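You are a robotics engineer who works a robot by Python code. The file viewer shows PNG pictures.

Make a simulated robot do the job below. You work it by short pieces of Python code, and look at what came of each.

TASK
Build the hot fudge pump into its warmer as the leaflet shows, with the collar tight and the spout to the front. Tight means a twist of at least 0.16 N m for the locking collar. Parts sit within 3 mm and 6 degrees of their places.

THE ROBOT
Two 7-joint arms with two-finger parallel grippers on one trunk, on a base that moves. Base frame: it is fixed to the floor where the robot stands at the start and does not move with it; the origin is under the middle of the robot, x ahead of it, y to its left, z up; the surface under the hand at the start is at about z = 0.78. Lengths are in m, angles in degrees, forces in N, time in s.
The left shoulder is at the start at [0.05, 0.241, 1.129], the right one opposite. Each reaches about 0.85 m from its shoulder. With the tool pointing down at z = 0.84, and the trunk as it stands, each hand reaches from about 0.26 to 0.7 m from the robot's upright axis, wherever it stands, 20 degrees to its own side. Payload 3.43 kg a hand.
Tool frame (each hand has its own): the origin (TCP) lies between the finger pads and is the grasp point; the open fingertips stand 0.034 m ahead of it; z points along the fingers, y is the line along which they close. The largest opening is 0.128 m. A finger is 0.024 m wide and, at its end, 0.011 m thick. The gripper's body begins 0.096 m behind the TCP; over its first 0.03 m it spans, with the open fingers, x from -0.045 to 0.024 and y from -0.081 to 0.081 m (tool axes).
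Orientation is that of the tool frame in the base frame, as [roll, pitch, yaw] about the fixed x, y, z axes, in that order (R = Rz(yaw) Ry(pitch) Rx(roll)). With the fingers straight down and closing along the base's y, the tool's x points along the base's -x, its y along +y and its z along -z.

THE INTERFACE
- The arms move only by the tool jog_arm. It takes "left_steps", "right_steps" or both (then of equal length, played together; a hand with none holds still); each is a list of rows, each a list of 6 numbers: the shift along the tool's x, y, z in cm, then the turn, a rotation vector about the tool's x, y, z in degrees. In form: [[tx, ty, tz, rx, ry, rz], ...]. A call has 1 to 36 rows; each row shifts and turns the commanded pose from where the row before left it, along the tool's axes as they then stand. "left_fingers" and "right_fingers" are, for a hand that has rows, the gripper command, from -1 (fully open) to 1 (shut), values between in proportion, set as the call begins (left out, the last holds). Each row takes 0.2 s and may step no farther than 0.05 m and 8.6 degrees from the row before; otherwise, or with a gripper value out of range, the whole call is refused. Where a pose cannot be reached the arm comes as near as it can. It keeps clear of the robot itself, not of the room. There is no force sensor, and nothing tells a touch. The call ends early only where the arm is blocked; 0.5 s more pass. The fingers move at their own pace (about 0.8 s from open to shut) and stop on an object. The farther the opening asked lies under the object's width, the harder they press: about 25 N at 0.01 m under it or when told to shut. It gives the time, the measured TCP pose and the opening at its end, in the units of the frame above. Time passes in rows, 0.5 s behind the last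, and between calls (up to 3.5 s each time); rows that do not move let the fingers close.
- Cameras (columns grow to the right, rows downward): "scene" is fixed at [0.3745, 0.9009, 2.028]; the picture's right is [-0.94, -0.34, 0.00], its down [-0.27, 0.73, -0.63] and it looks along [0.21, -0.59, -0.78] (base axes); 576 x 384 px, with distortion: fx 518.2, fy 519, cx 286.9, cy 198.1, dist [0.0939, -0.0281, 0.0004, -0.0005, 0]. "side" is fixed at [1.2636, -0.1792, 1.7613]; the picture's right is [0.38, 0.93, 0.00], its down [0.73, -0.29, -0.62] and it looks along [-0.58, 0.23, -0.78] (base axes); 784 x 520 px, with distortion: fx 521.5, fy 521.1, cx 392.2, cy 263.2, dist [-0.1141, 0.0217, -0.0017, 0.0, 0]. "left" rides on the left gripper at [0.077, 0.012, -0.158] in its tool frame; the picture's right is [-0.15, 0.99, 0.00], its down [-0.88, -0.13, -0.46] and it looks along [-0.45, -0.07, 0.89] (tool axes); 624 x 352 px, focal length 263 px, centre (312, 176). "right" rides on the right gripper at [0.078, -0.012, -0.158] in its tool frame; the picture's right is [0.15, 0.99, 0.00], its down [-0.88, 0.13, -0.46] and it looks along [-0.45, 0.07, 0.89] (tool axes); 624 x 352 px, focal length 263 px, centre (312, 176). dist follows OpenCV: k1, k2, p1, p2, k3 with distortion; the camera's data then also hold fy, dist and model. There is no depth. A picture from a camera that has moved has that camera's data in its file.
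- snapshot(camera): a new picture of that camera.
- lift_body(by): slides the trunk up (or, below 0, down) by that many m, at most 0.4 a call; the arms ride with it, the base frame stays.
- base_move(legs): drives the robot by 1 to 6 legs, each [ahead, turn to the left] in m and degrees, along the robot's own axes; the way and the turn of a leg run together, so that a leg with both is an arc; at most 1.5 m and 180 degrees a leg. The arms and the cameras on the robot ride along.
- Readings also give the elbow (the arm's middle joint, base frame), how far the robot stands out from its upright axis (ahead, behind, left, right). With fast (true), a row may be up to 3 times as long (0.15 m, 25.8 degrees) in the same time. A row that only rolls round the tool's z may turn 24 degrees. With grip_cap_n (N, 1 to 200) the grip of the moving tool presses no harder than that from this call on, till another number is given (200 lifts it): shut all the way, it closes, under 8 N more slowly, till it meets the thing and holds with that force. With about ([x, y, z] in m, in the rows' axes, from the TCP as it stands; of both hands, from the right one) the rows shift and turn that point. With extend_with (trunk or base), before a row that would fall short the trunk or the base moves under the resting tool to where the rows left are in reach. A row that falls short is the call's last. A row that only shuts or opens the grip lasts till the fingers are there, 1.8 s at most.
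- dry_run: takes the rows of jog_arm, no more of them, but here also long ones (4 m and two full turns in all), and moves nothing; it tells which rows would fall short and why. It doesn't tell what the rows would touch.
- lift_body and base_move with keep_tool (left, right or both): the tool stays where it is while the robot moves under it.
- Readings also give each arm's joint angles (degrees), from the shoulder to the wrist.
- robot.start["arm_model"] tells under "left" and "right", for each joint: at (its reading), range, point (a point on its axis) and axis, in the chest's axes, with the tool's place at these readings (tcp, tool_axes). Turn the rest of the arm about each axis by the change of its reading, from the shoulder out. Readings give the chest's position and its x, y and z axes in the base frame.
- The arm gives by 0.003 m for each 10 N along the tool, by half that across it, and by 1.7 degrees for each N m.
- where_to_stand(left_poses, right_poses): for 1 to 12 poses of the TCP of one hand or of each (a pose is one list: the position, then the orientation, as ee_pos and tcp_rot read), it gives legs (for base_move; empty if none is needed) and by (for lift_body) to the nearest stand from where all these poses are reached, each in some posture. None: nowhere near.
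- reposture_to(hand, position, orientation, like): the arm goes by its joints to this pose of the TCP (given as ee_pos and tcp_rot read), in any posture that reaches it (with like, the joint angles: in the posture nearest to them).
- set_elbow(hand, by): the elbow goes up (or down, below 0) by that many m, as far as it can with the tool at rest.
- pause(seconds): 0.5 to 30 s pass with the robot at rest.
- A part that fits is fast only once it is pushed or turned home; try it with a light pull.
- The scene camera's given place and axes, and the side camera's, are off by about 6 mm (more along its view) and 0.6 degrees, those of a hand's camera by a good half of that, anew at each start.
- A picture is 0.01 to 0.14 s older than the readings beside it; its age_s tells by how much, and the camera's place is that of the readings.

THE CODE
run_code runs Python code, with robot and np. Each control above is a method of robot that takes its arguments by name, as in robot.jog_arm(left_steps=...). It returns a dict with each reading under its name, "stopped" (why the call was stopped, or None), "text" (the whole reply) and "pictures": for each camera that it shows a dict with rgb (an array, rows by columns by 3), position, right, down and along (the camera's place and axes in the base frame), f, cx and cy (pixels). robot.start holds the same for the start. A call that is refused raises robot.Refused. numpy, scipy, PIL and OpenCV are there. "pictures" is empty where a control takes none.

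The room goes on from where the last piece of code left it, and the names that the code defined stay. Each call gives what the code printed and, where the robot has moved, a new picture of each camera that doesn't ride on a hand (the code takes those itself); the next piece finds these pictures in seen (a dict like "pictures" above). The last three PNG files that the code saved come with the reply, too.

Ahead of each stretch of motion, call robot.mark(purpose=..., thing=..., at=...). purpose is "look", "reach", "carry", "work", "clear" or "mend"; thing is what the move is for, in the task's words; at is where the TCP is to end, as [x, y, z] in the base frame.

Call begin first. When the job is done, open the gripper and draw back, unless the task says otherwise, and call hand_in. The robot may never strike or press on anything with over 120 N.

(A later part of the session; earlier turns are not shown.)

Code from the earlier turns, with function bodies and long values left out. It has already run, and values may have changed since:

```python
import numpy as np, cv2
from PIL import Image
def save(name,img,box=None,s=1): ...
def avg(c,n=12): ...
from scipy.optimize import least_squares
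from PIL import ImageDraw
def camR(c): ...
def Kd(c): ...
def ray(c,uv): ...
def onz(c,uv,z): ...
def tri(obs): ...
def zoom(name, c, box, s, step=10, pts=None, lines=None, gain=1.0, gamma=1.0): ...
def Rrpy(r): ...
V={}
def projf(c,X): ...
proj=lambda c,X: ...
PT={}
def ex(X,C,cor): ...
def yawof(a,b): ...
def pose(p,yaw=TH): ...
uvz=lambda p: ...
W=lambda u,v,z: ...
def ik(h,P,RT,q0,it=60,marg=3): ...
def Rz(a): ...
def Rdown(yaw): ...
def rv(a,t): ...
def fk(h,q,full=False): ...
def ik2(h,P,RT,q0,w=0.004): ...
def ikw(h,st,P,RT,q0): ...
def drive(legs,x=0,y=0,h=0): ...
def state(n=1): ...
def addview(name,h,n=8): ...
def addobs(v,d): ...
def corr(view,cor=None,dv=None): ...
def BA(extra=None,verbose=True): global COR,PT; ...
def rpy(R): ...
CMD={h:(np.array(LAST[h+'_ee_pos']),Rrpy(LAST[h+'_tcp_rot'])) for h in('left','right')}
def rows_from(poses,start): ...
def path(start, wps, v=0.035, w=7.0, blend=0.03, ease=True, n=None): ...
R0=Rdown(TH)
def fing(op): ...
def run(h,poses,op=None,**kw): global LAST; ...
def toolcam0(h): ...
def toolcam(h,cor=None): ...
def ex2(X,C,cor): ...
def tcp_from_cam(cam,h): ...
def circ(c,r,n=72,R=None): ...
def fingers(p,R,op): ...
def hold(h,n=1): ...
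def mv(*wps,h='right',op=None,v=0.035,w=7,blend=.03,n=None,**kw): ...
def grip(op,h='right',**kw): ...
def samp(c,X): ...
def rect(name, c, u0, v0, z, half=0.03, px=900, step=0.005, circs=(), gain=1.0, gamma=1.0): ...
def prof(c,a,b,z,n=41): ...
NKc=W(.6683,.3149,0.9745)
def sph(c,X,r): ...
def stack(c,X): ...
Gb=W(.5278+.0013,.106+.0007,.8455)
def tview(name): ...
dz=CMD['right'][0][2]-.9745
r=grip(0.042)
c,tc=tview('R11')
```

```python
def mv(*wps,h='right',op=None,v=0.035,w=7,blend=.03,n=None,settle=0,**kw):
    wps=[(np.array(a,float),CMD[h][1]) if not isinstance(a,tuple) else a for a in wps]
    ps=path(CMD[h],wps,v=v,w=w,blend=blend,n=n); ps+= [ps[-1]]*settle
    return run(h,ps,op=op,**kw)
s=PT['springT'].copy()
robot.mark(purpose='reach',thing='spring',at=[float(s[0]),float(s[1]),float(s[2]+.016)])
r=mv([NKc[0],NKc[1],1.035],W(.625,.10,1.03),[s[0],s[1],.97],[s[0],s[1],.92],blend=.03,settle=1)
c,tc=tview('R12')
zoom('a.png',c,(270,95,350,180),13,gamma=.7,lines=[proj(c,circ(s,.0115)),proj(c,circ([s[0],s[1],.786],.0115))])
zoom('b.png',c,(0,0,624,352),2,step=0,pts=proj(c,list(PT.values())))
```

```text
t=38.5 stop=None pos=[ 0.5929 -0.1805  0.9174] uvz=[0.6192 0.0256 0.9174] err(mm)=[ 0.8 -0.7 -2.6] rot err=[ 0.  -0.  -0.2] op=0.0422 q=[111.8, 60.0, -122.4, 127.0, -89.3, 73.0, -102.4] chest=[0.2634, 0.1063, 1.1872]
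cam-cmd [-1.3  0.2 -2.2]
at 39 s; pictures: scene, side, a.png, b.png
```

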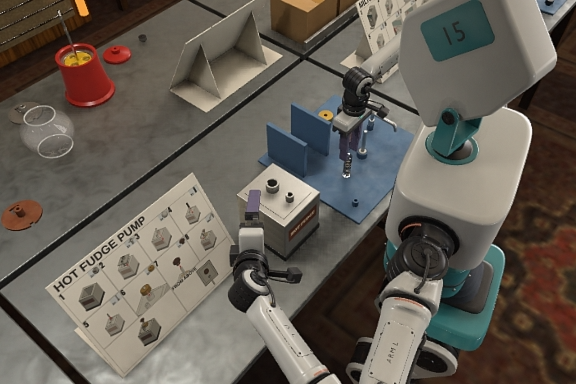

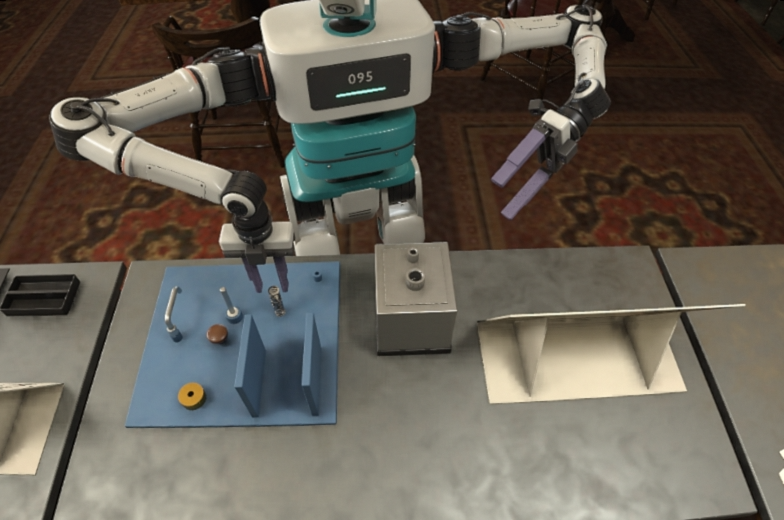

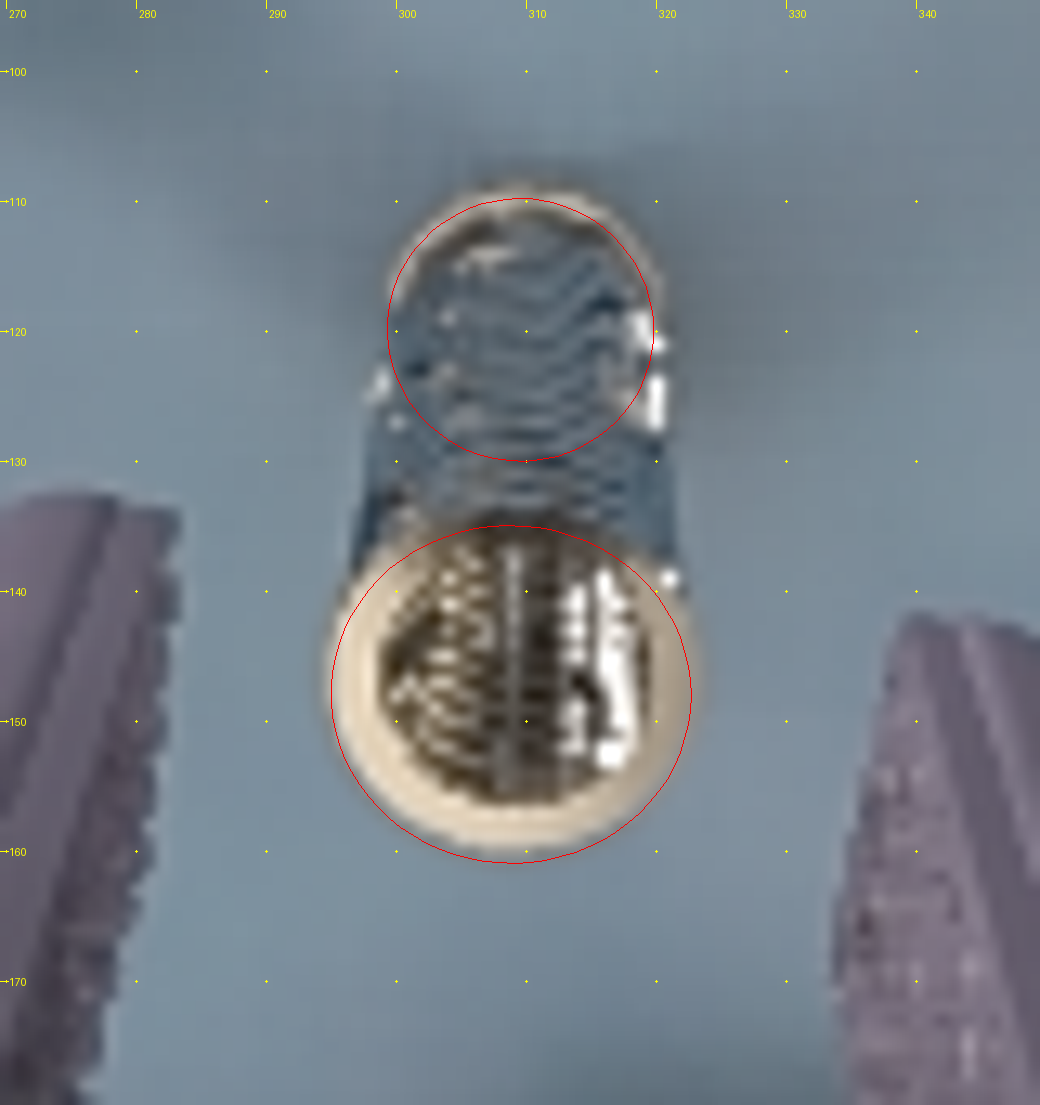

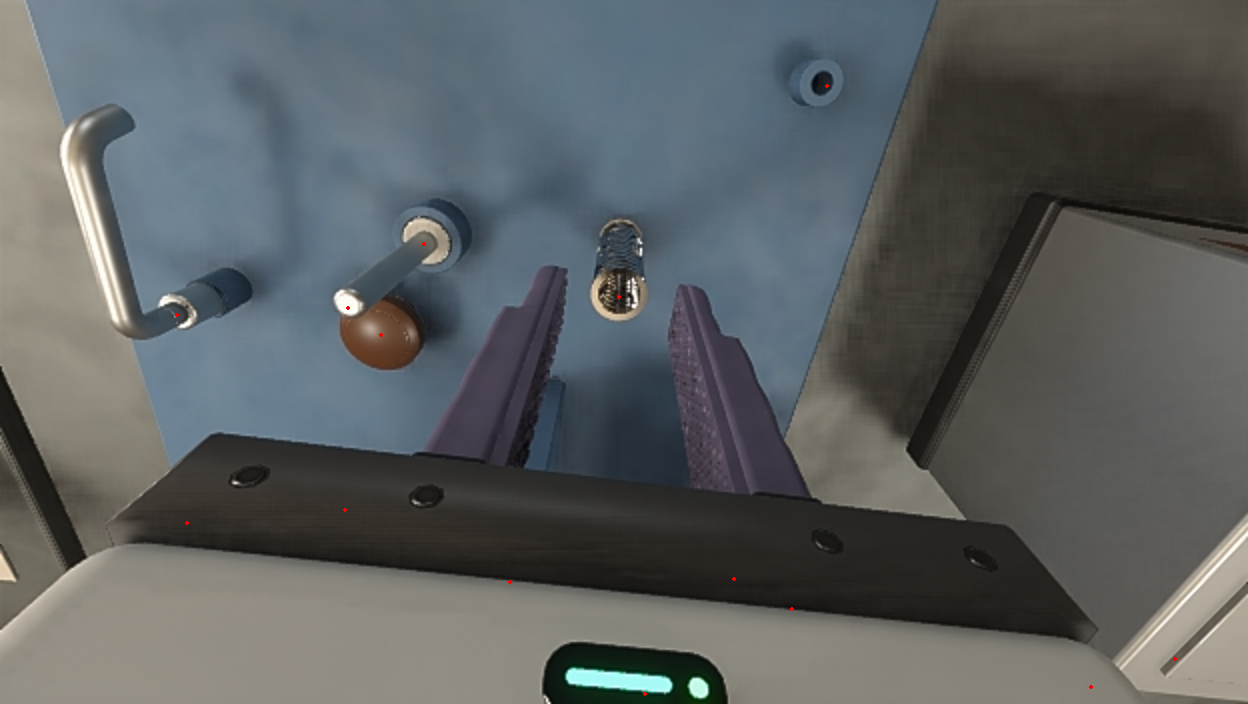

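```python
def tz(tc,uv,z):
    v=ray(tc,uv); o=tc['position']; return o+v*(z-o[2])/v[2]
off=tz(tc,(309.0,146.9),.9176-.8729); print(off*1000, tz(tc,(310,119),.9176-.788)*1000)
p,R=CMD['right']; Gs=p+R@np.array([off[0],off[1],0]); Gs[2]=.886
r=mv(Gs,v=.015,settle=1)
r=grip(0.0)
c,tc=tview('R13')
ztop=r['right_ee_pos'][2]-.8729; zbot=r['right_ee_pos'][2]-.787
zoom('a.png',tc,(270,105,350,190),13,gamma=.7,lines=[proj(tc,circ([0,0,ztop],.012)),proj(tc,circ([0,0,zbot],.012))])
```

```text
[ 1.74724089e-02 -2.75746765e-01  4.47000000e+01] [ 5.74630007e-01 -2.93545320e-02  1.29600000e+02]
t=39.8 stop=None pos=[ 0.5921 -0.1803  0.8842] uvz=[0.6184 0.0255 0.8842] err(mm)=[-0.  -0.5 -1.8] rot err=[ 0.  -0.  -0.2] op=0.0422 q=[107.2, 59.2, -124.1, 126.1, -94.3, 69.4, -101.2] chest=[0.2634, 0.1063, 1.1872]
t=40.8 stop=None pos=[ 0.5921 -0.1803  0.884 ] uvz=[0.6184 0.0255 0.884 ] err(mm)=[-0.  -0.5 -2. ] rot err=[ 0.  -0.  -0.2] op=0.0225 q=[107.2, 59.2, -124.1, 126.1, -94.3, 69.4, -101.2] chest=[0.2634, 0.1063, 1.1872]
cam-cmd [-0.7 -0.3 -1.3]
at 41 s; pictures: scene, side, a.png
```

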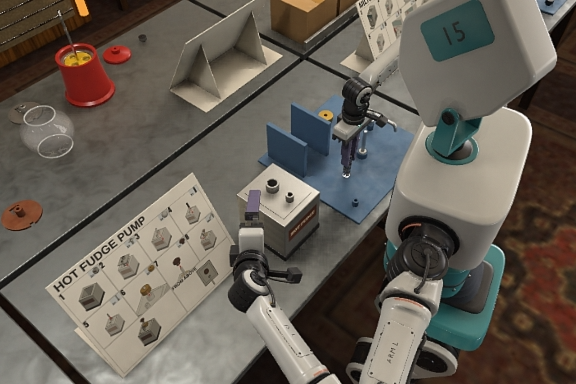

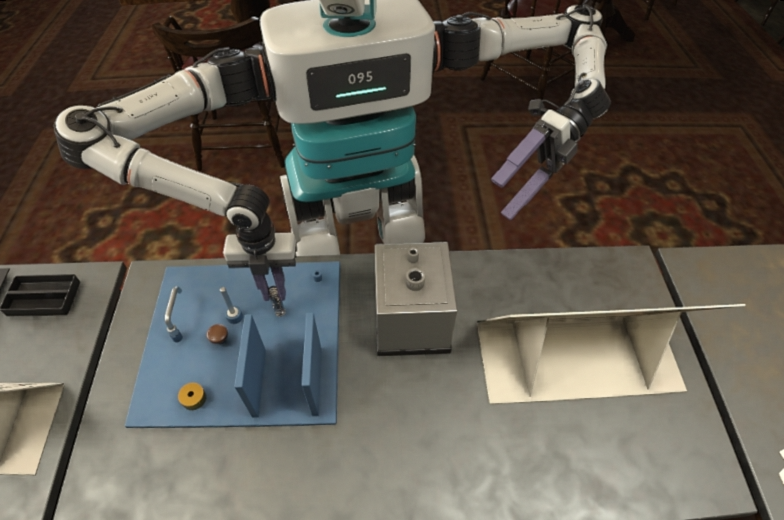

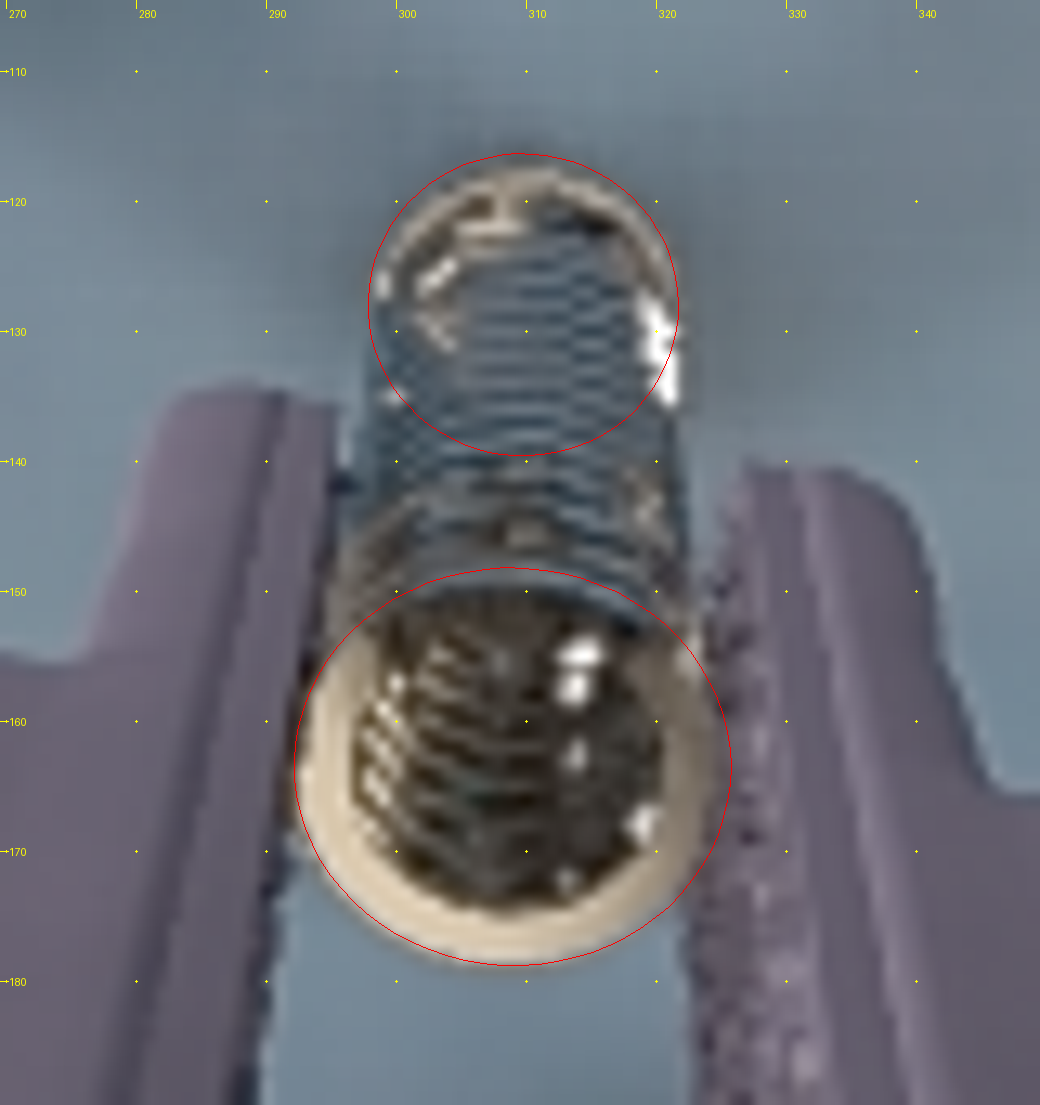

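```python
NKc=W(.669,.316,.9745)
robot.mark(purpose='carry',thing='spring',at=[float(NKc[0]),float(NKc[1]),1.012])
r=mv([Gs[0],Gs[1],.99],W(.64,.14,1.105),[NKc[0],NKc[1],1.105],[NKc[0],NKc[1],1.077],v=.033,blend=.03,settle=2)
c,tc=tview('R14')
dz=CMD['right'][0][2]-.9745
zoom('a.png',tc,(270,50,350,190),9,gamma=.7,lines=[proj(tc,circ([0,0,dz],.018)),proj(tc,circ([.06,0,dz+.001],.0075))])
c=addview('L14','left'); zoom('b.png',c,(230,20,350,120),10,gamma=.8)
```

```text
t=44.5 stop=None pos=[0.736  0.0783 1.0752] uvz=[0.6688 0.3172 1.0752] err(mm)=[-0.2  1.2 -1.8] rot err=[ 0.  -0.  -0.2] op=0.0225 q=[116.6, 4.6, -105.1, 74.2, -61.0, 86.0, -101.2] chest=[0.2635, 0.1063, 1.1872]
cam-cmd [-0.5  1.8 -1.9]
at 45 s; pictures: scene, side, a.png, b.png
```

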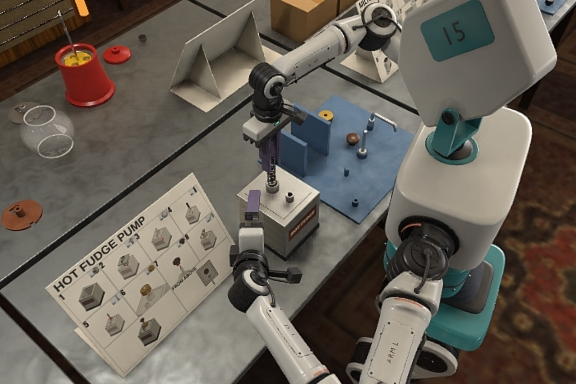

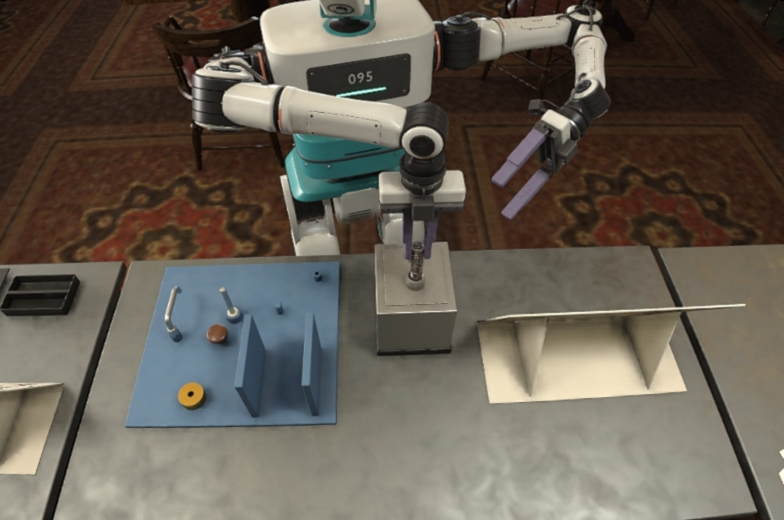

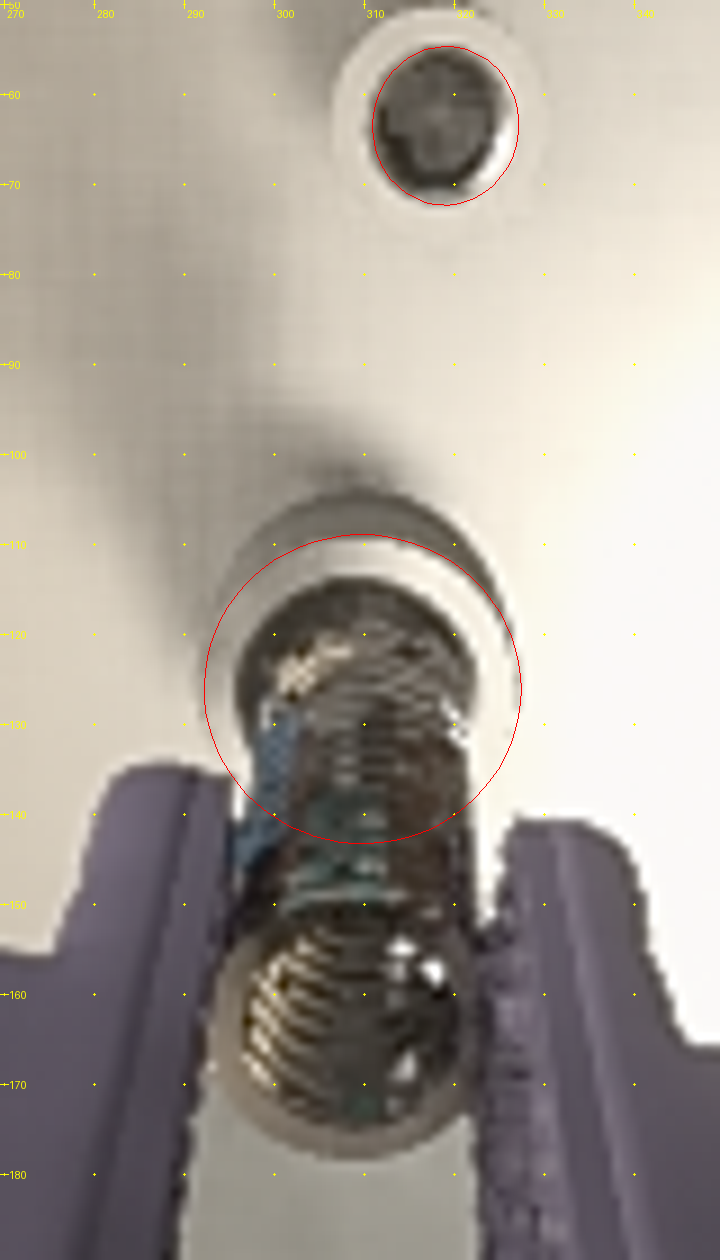

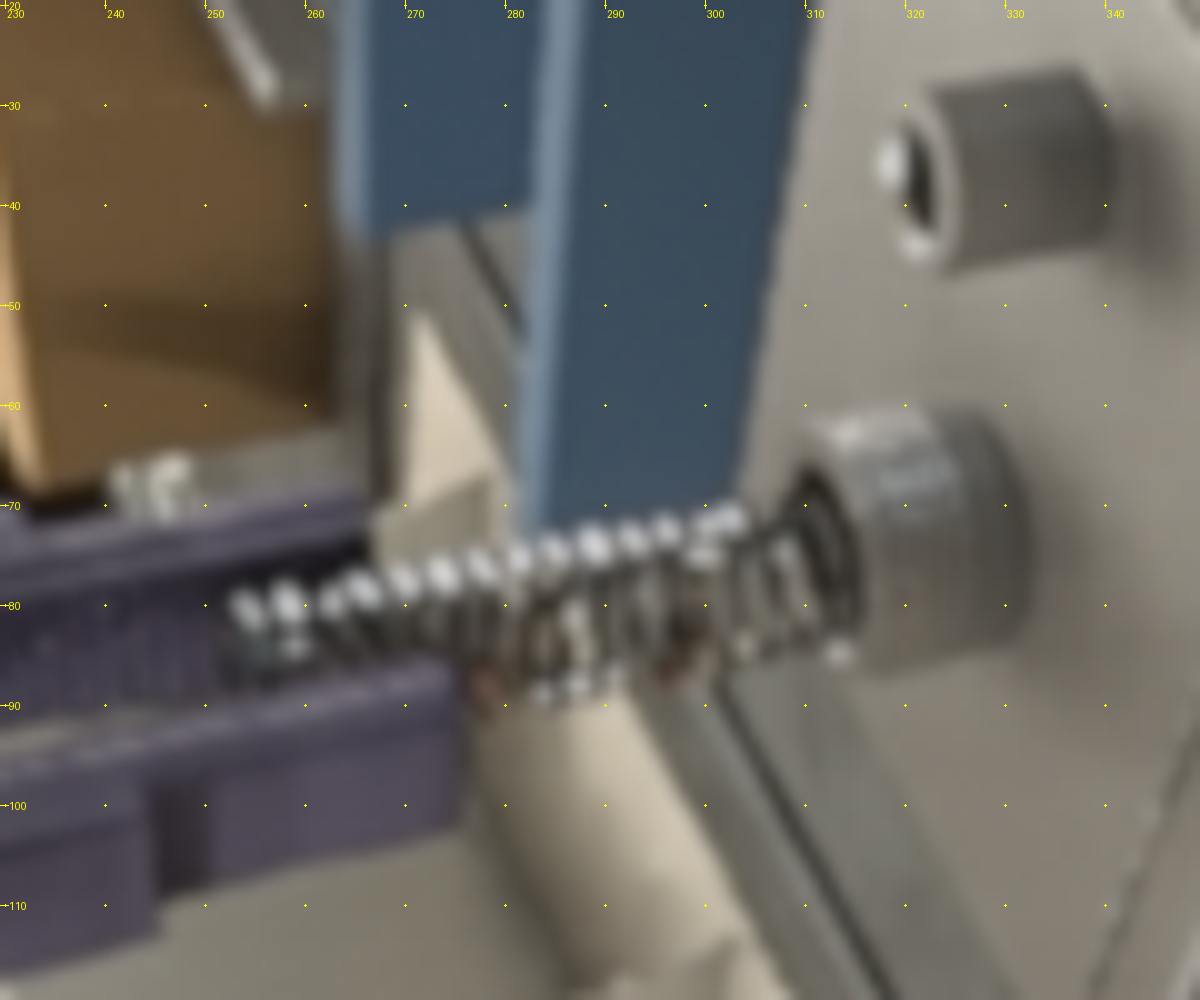

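```python
def fitcirc(tc,x0,y0,z,r0,angs,sign=1,win=.0015,fixr=None,ch=None):
    # circle on the tool plane z; angle 0 = +x (toward the camera side), 90 = +y. sign +1: brighter outside
    x,y,r_=x0,y0,r0
    for it in range(3):
        E=[]
        for a in np.radians(angs):
            rr=r_+np.linspace(-win,win,41); X=np.stack([x+rr*np.cos(a),y+rr*np.sin(a),z+0*rr],1)
            I=samp(tc,X); I=I.mean(1) if ch is None else I@np.array(ch); g=np.gradient(I); g=np.abs(g) if sign==0 else sign*g
            k=np.argmax(g); E.append([X[k,0],X[k,1],g[k]])
        E=np.array(E); w_=np.sqrt(np.clip(E[:,2],0,None)/np.median(np.abs(E[:,2]))).clip(0,1.2)
        f=lambda p:(np.hypot(E[:,0]-p[0],E[:,1]-p[1])-(fixr or p[2]))*w_
        o=least_squares(f,[x,y,r_],loss='soft_l1',f_scale=.0002,x_scale=1e-3); x,y,r_=o.x; r_=fixr or r_
    return np.array([x,y,r_]),np.median(np.abs(f(o.x)))
def trect(name,tc,z,x0=0,y0=0,half=.025,px=900,circs=(),gamma=.7,step=.005):
    g=((np.arange(px)+.5)/px*2-1)*half; XX,YY=np.meshgrid(x0-g,y0+g,indexing='ij')
    im=Image.fromarray(np.clip(255*(np.clip(samp(tc,np.stack([XX,YY,z+0*XX],-1)),0,255)/255)**gamma,0,255).astype(np.uint8)); d=ImageDraw.Draw(im); s=px/2/half
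    T=lambda x,y:((y-y0+half)*s,(x0-x+half)*s)
    xs=np.arange(np.ceil((x0-half)/step),(x0+half)/step)*step; ys=np.arange(np.ceil((y0-half)/step),(y0+half)/step)*step
    for x in xs:
        d.text((2,T(x,0)[1]-5),f'{x*1000:.0f}',fill='yellow')
        for y in ys: a,b_=T(x,y); d.ellipse([a-1,b_-1,a+1,b_+1],fill='yellow')
    for y in ys: d.text((T(0,y)[0]-8,2),f'{y*1000:.0f}',fill='yellow')
    for (x,y,r_) in circs: a,b_=T(x,y); d.ellipse([a-r_*s,b_-r_*s,a+r_*s,b_+r_*s],outline='red')
    im.save(name)
def tcv(name): t=toolcam('right'); t['rgb']=V[name]['cam']['rgb']; return t
zn=1.0752-.9745
nk_,e=fitcirc(tc,0,0,zn,.0138,np.arange(-95,96,5)); print('bore',nk_*1000,e*1000)
ft,e=fitcirc(tcv('R13'),0,0,.096,.0115,np.arange(-70,71,5),sign=-1,ch=[1,0,-1],fixr=.0117); print('foot',ft*1000,e*1000)
tp,e=fitcirc(tcv('R13'),0,0,.0111,.0118,np.arange(130,231,5),sign=-1,ch=[1,0,-1],fixr=.0117); print('top',tp*1000,e*1000)
trect('a.png',tc,zn,circs=[nk_,ft]); trect('b.png',tcv('R13'),.096,circs=[ft])
```

```text
bore [-1.03867044e-02 -6.51344597e-01  1.37315675e+01] 0.09127798546872193
foot [-0.09971273  0.44600161 11.7       ] 0.07742910519959083
top [-0.25663784 -0.33218438 11.7       ] 0.0031317929520302524
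at 45 s; pictures: a.png, b.png
```

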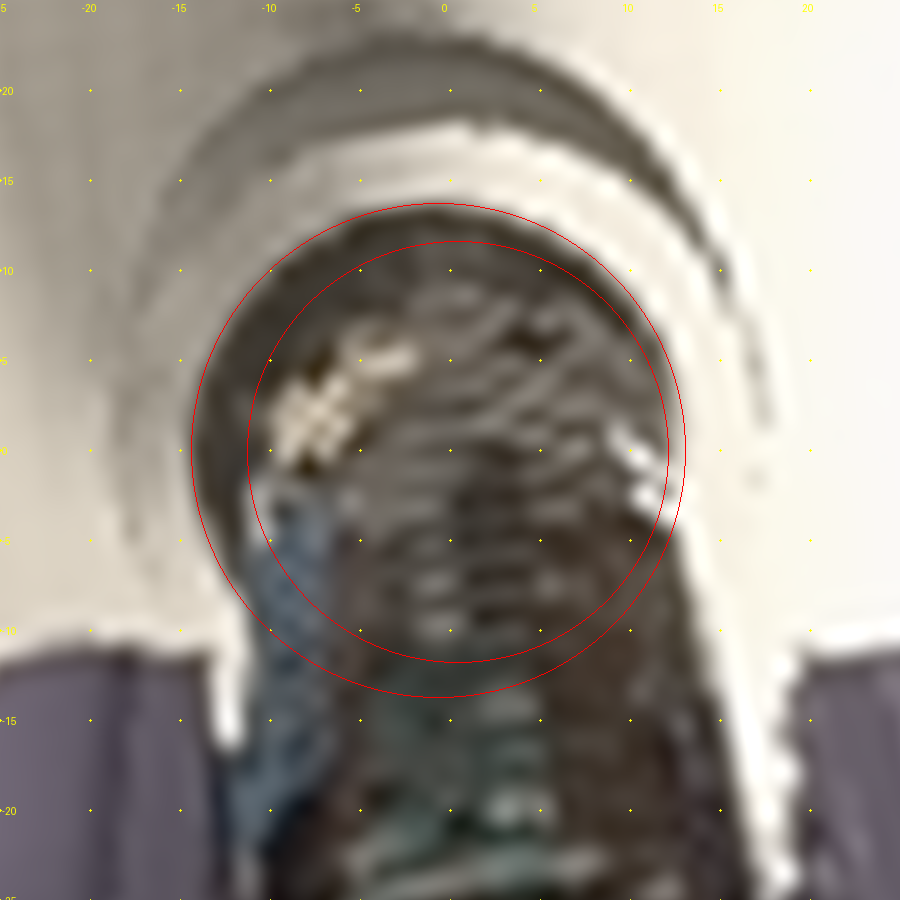

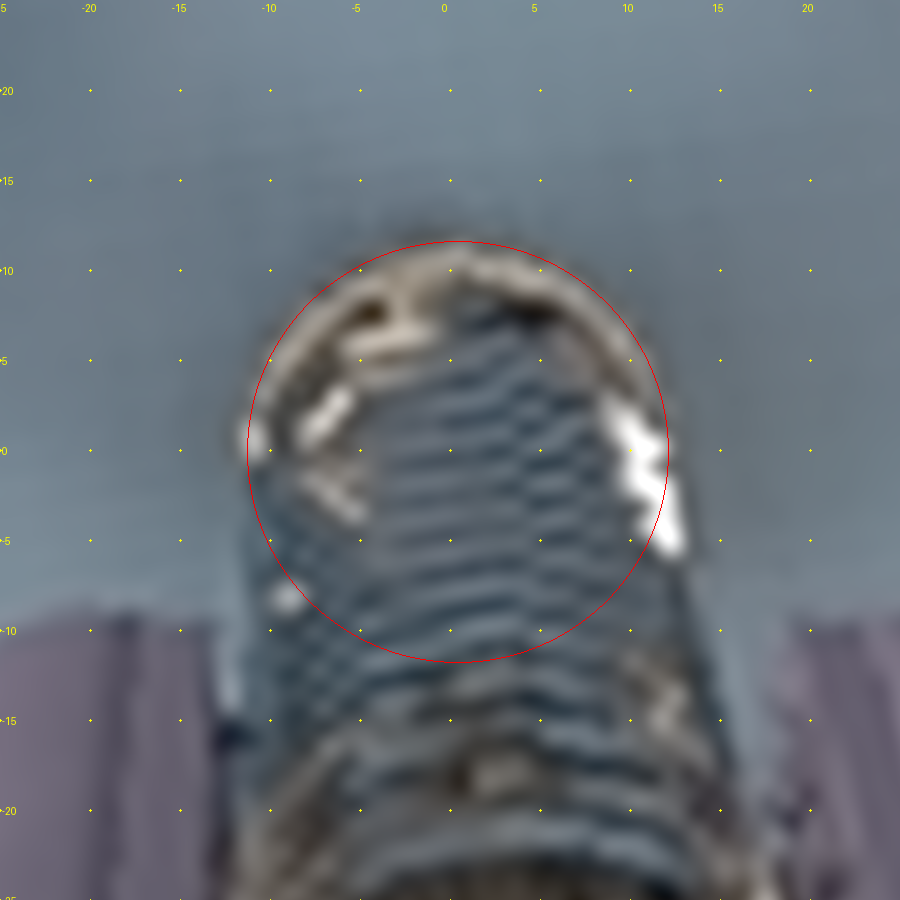

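```python
def shift(dx=0,dy=0,z=None):
    p,R=CMD['right']; q=p+R@np.array([dx,dy,0.]);
    if z is not None: q[2]=z
    return q
P1=shift(0,-.001,1.0765); P2=shift(0,-.001,1.064); P3=shift(0,-.0007,1.012)
ps=path(CMD['right'],[(P1,R0)],n=1)+path((P1,R0),[(P2,R0)],n=3)+path((P2,R0),[(P3,R0)],v=.015)
r=run('right',ps)
c,tc=tview('R15')
zoom('a.png',tc,(270,50,350,190),7,gamma=.7)
c=addview('L15','left'); zoom('b.png',c,(250,20,350,120),8,gamma=.8)
```

```text
t=46.8 stop=None pos=[0.7349 0.0768 1.012 ] uvz=[0.6682 0.3154 1.012 ] err(mm)=[-0.8  0.1  0. ] rot err=[ 0.09 -0.03 -0.2 ] op=0.0224 q=[111.2, 5.4, -108.1, 78.6, -65.8, 79.5, -98.7] chest=[0.2634, 0.1065, 1.1872]
cam-cmd [-1.  -0.6 -0.6]
at 47 s; pictures: scene, side, a.png, b.png
```

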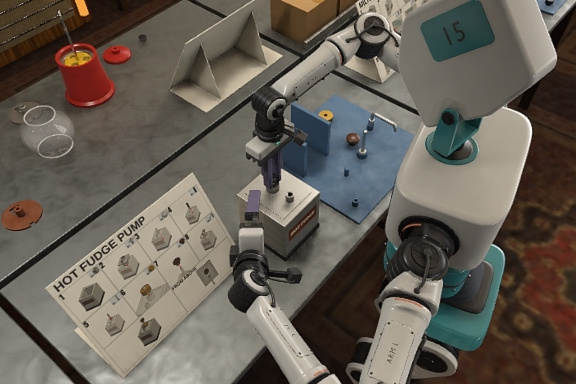

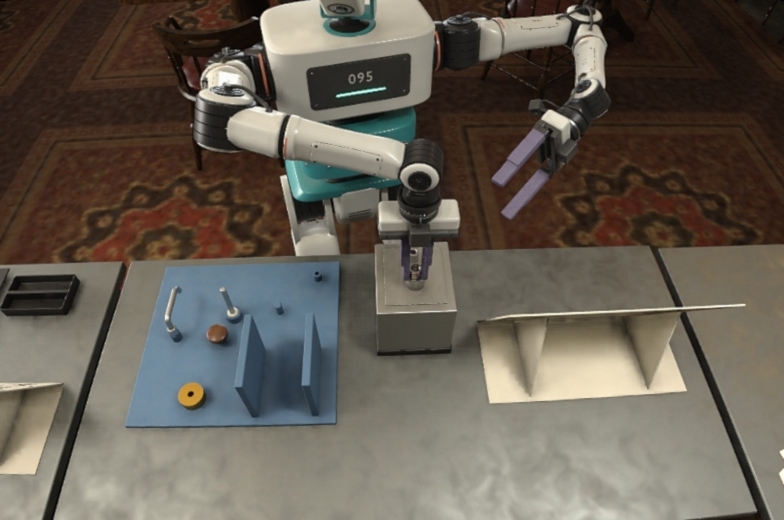

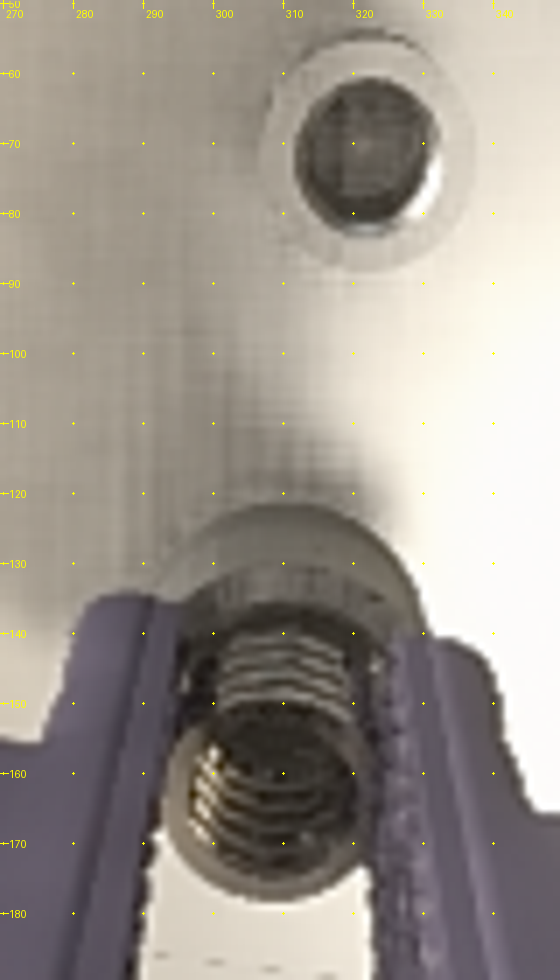

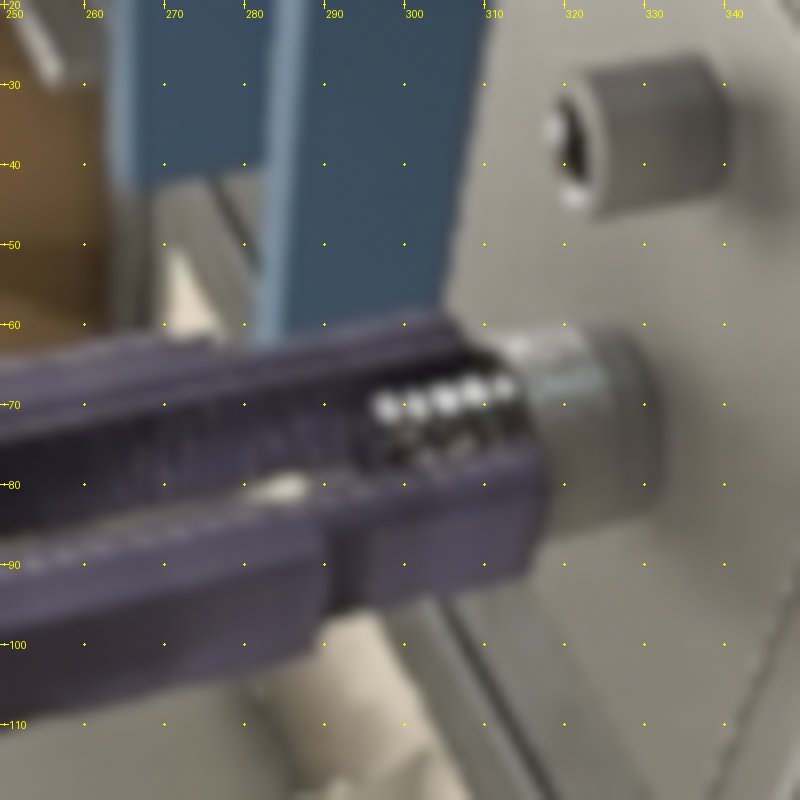

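```python
r=grip(0.036)
c,tc=tview('R16')
zn=1.0117-.9745
nk_,e=fitcirc(tc,0,0,zn,.0138,np.arange(-180,180,5)); print('bore',nk_*1000,e*1000)
trect('a.png',tc,zn,circs=[nk_],gamma=.5)
```

```text
t=47.6 stop=None pos=[0.7351 0.0752 1.0123] uvz=[0.6689 0.3139 1.0123] err(mm)=[-0.1 -1.4  0.3] rot err=[ 0.09 -0.03 -0.2 ] op=0.0361 q=[111.2, 5.5, -108.1, 78.6, -65.8, 79.5, -98.8] chest=[0.2634, 0.1063, 1.1872]
cam-cmd [-1.2 -2.5  0.9]
bore [-0.79519453  1.28316214 13.81576779] 0.12476017549547434
at 48 s; pictures: scene, side, a.png
```

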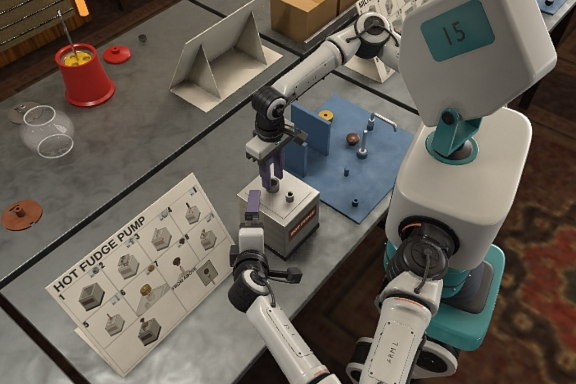

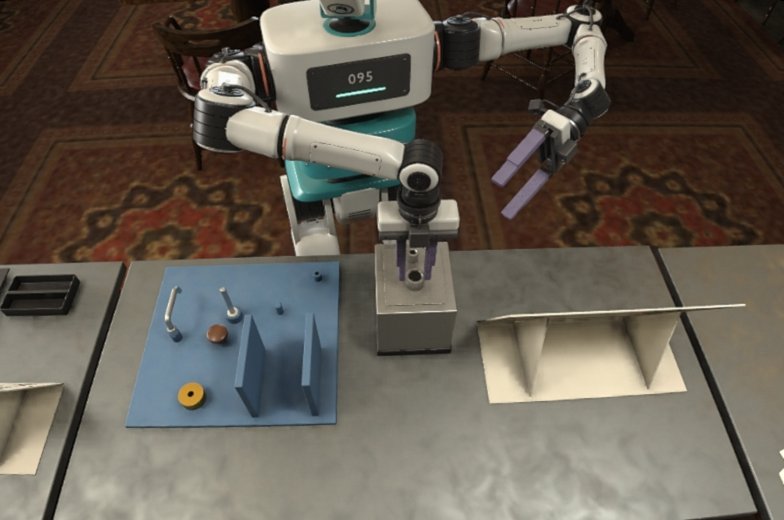

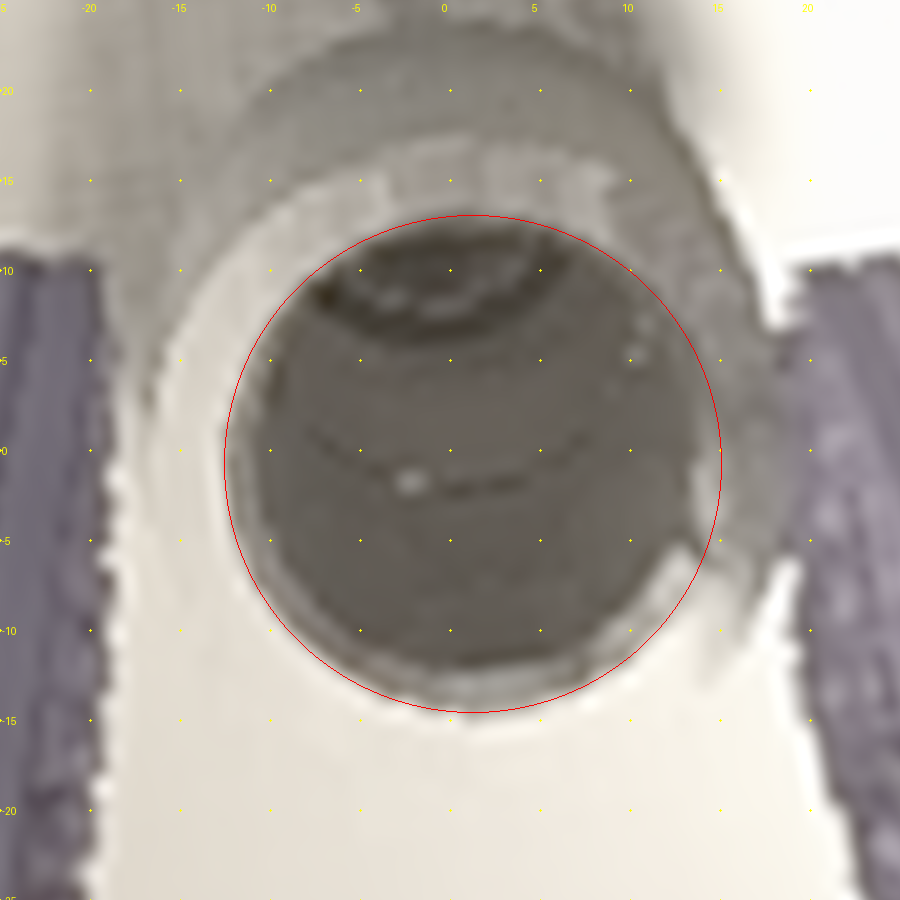

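```python
s=PT['rodT'].copy()
robot.mark(purpose='reach',thing='plunger',at=[float(s[0]),float(s[1]),float(s[2]+.005)])
p=CMD['right'][0]
r=mv([p[0],p[1],1.035],W(.63,.06,1.03),[s[0],s[1],.985],[s[0],s[1],.942],blend=.03,settle=1)
c,tc=tview('R17')
zoom('a.png',c,(270,95,350,180),13,gamma=.7,lines=[proj(c,circ(s,.0055)),proj(c,circ(PT['pistonT'],.012))])
zoom('b.png',c,(0,0,624,352),2,step=0,pts=proj(c,list(PT.values())))
```

```text
t=51.1 stop=None pos=[ 0.5693 -0.2771  0.9423] uvz=[ 0.6289 -0.0734  0.9423] err(mm)=[0.4 0.9 0.3] rot err=[ 0.13  0.06 -0.2 ] op=0.0361 q=[118.1, 81.0, -122.6, 126.1, -89.3, 83.6, -122.4] chest=[0.2642, 0.1069, 1.1896]
cam-cmd [-0.7  0.9 -1.3]
at 51 s; pictures: scene, side, a.png, b.png
```

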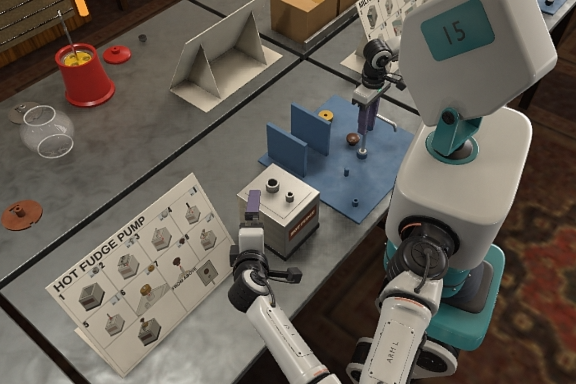

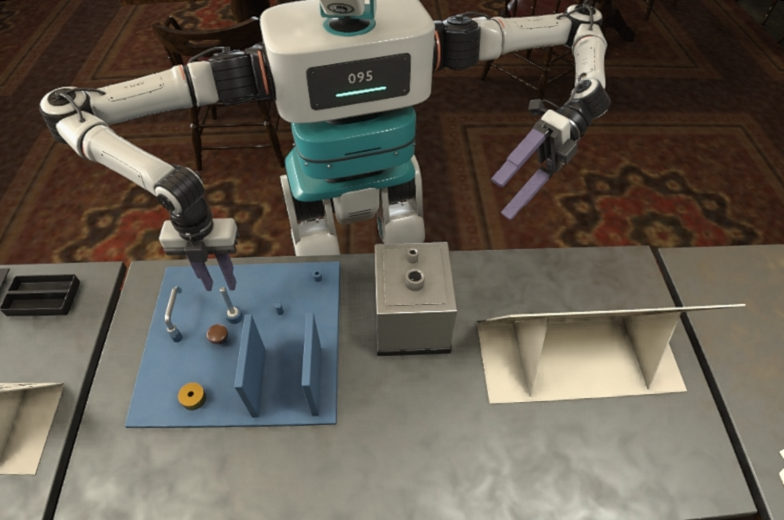

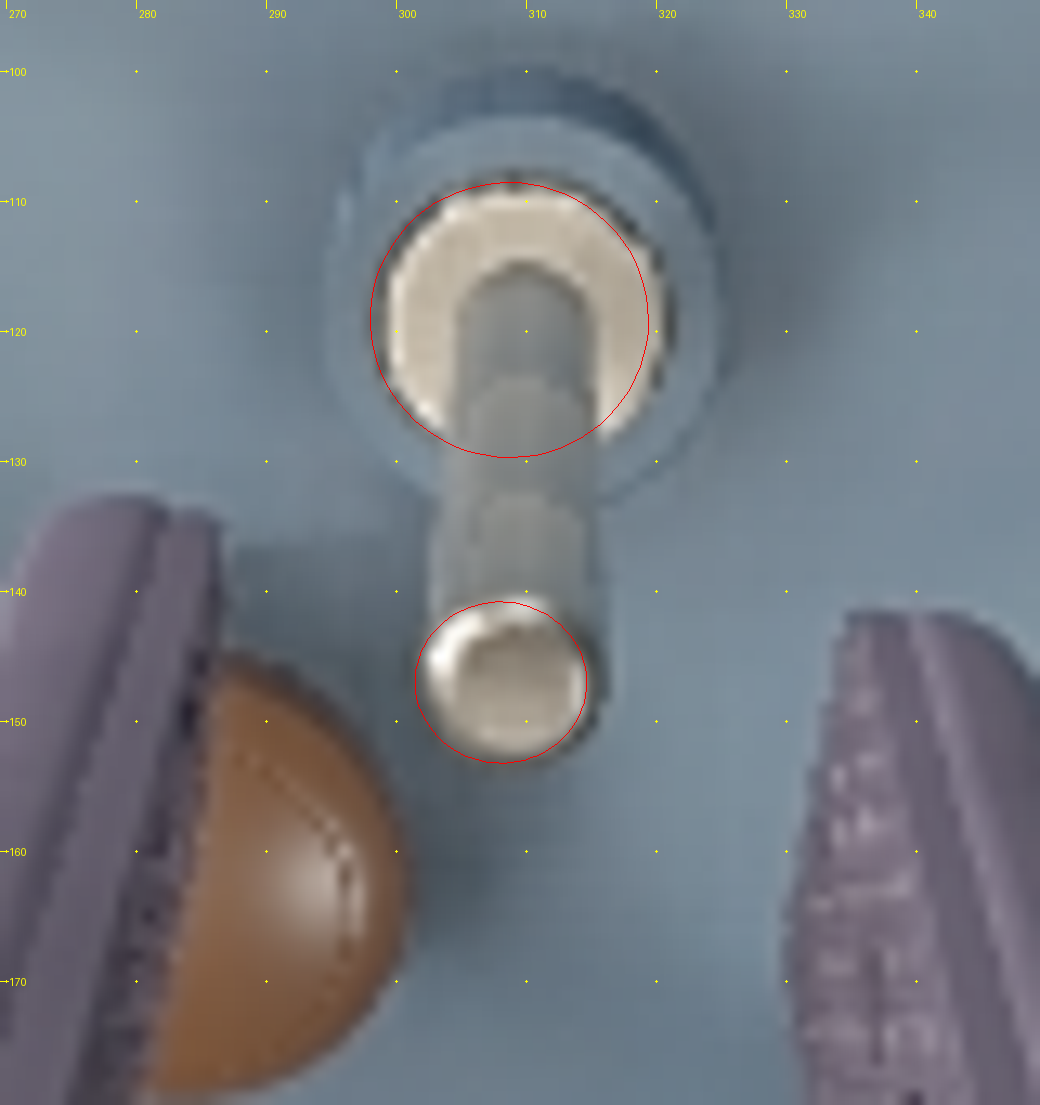

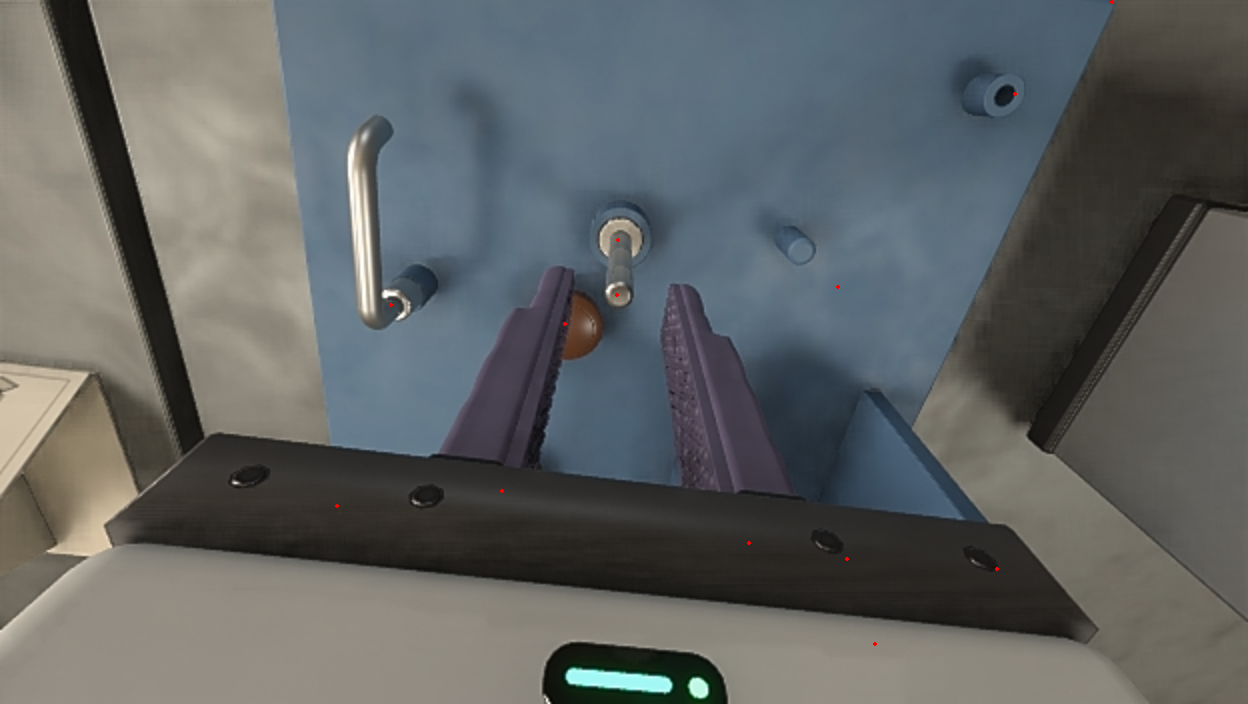

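```python
zt_=.9418
off=tz(tc,(309.3,147.3),zt_-.8947); off2=tz(tc,(309.8,119.0),zt_-.8093); print(off*1000,off2*1000)
Gp=shift((off[0]+off2[0])/2,off[1],.899)
r=mv(Gp,v=.016,settle=1)
r=grip(0.0)
c,tc=tview('R18')
zp=r['right_ee_pos'][2]-.8093; zr=r['right_ee_pos'][2]-.8947
ps_,e=fitcirc(tc,0,0,zp,.0115,np.arange(-110,111,5),sign=-1); print('piston',ps_*1000,e*1000)
trect('a.png',tc,zp,circs=[ps_]); trect('b.png',tc,zr,half=.015,px=600)
```

```text
[-1.21374835  0.13045018 47.1       ] [ -0.23360948  -0.15781352 132.5       ]
t=52.5 stop=None pos=[ 0.5691 -0.2781  0.897 ] uvz=[ 0.629  -0.0744  0.897 ] err(mm)=[-0.2 -0.2 -2. ] rot err=[ 0.09 -0.03 -0.2 ] op=0.0361 q=[112.0, 79.9, -125.2, 124.8, -94.6, 76.7, -121.9] chest=[0.2642, 0.1068, 1.1896]
t=53.3 stop=None pos=[ 0.5692 -0.2781  0.8969] uvz=[ 0.6291 -0.0743  0.8969] err(mm)=[-0.1 -0.2 -2.1] rot err=[ 0.09 -0.03 -0.2 ] op=0.0109 q=[111.9, 79.8, -125.2, 124.8, -94.6, 76.7, -121.9] chest=[0.2642, 0.1068, 1.1896]
cam-cmd [-1.4 -0.9 -0.5]
piston [ 0.86249912 -0.11154435 11.91550624] 0.129703824733212
at 53 s; pictures: scene, side, a.png, b.png
```

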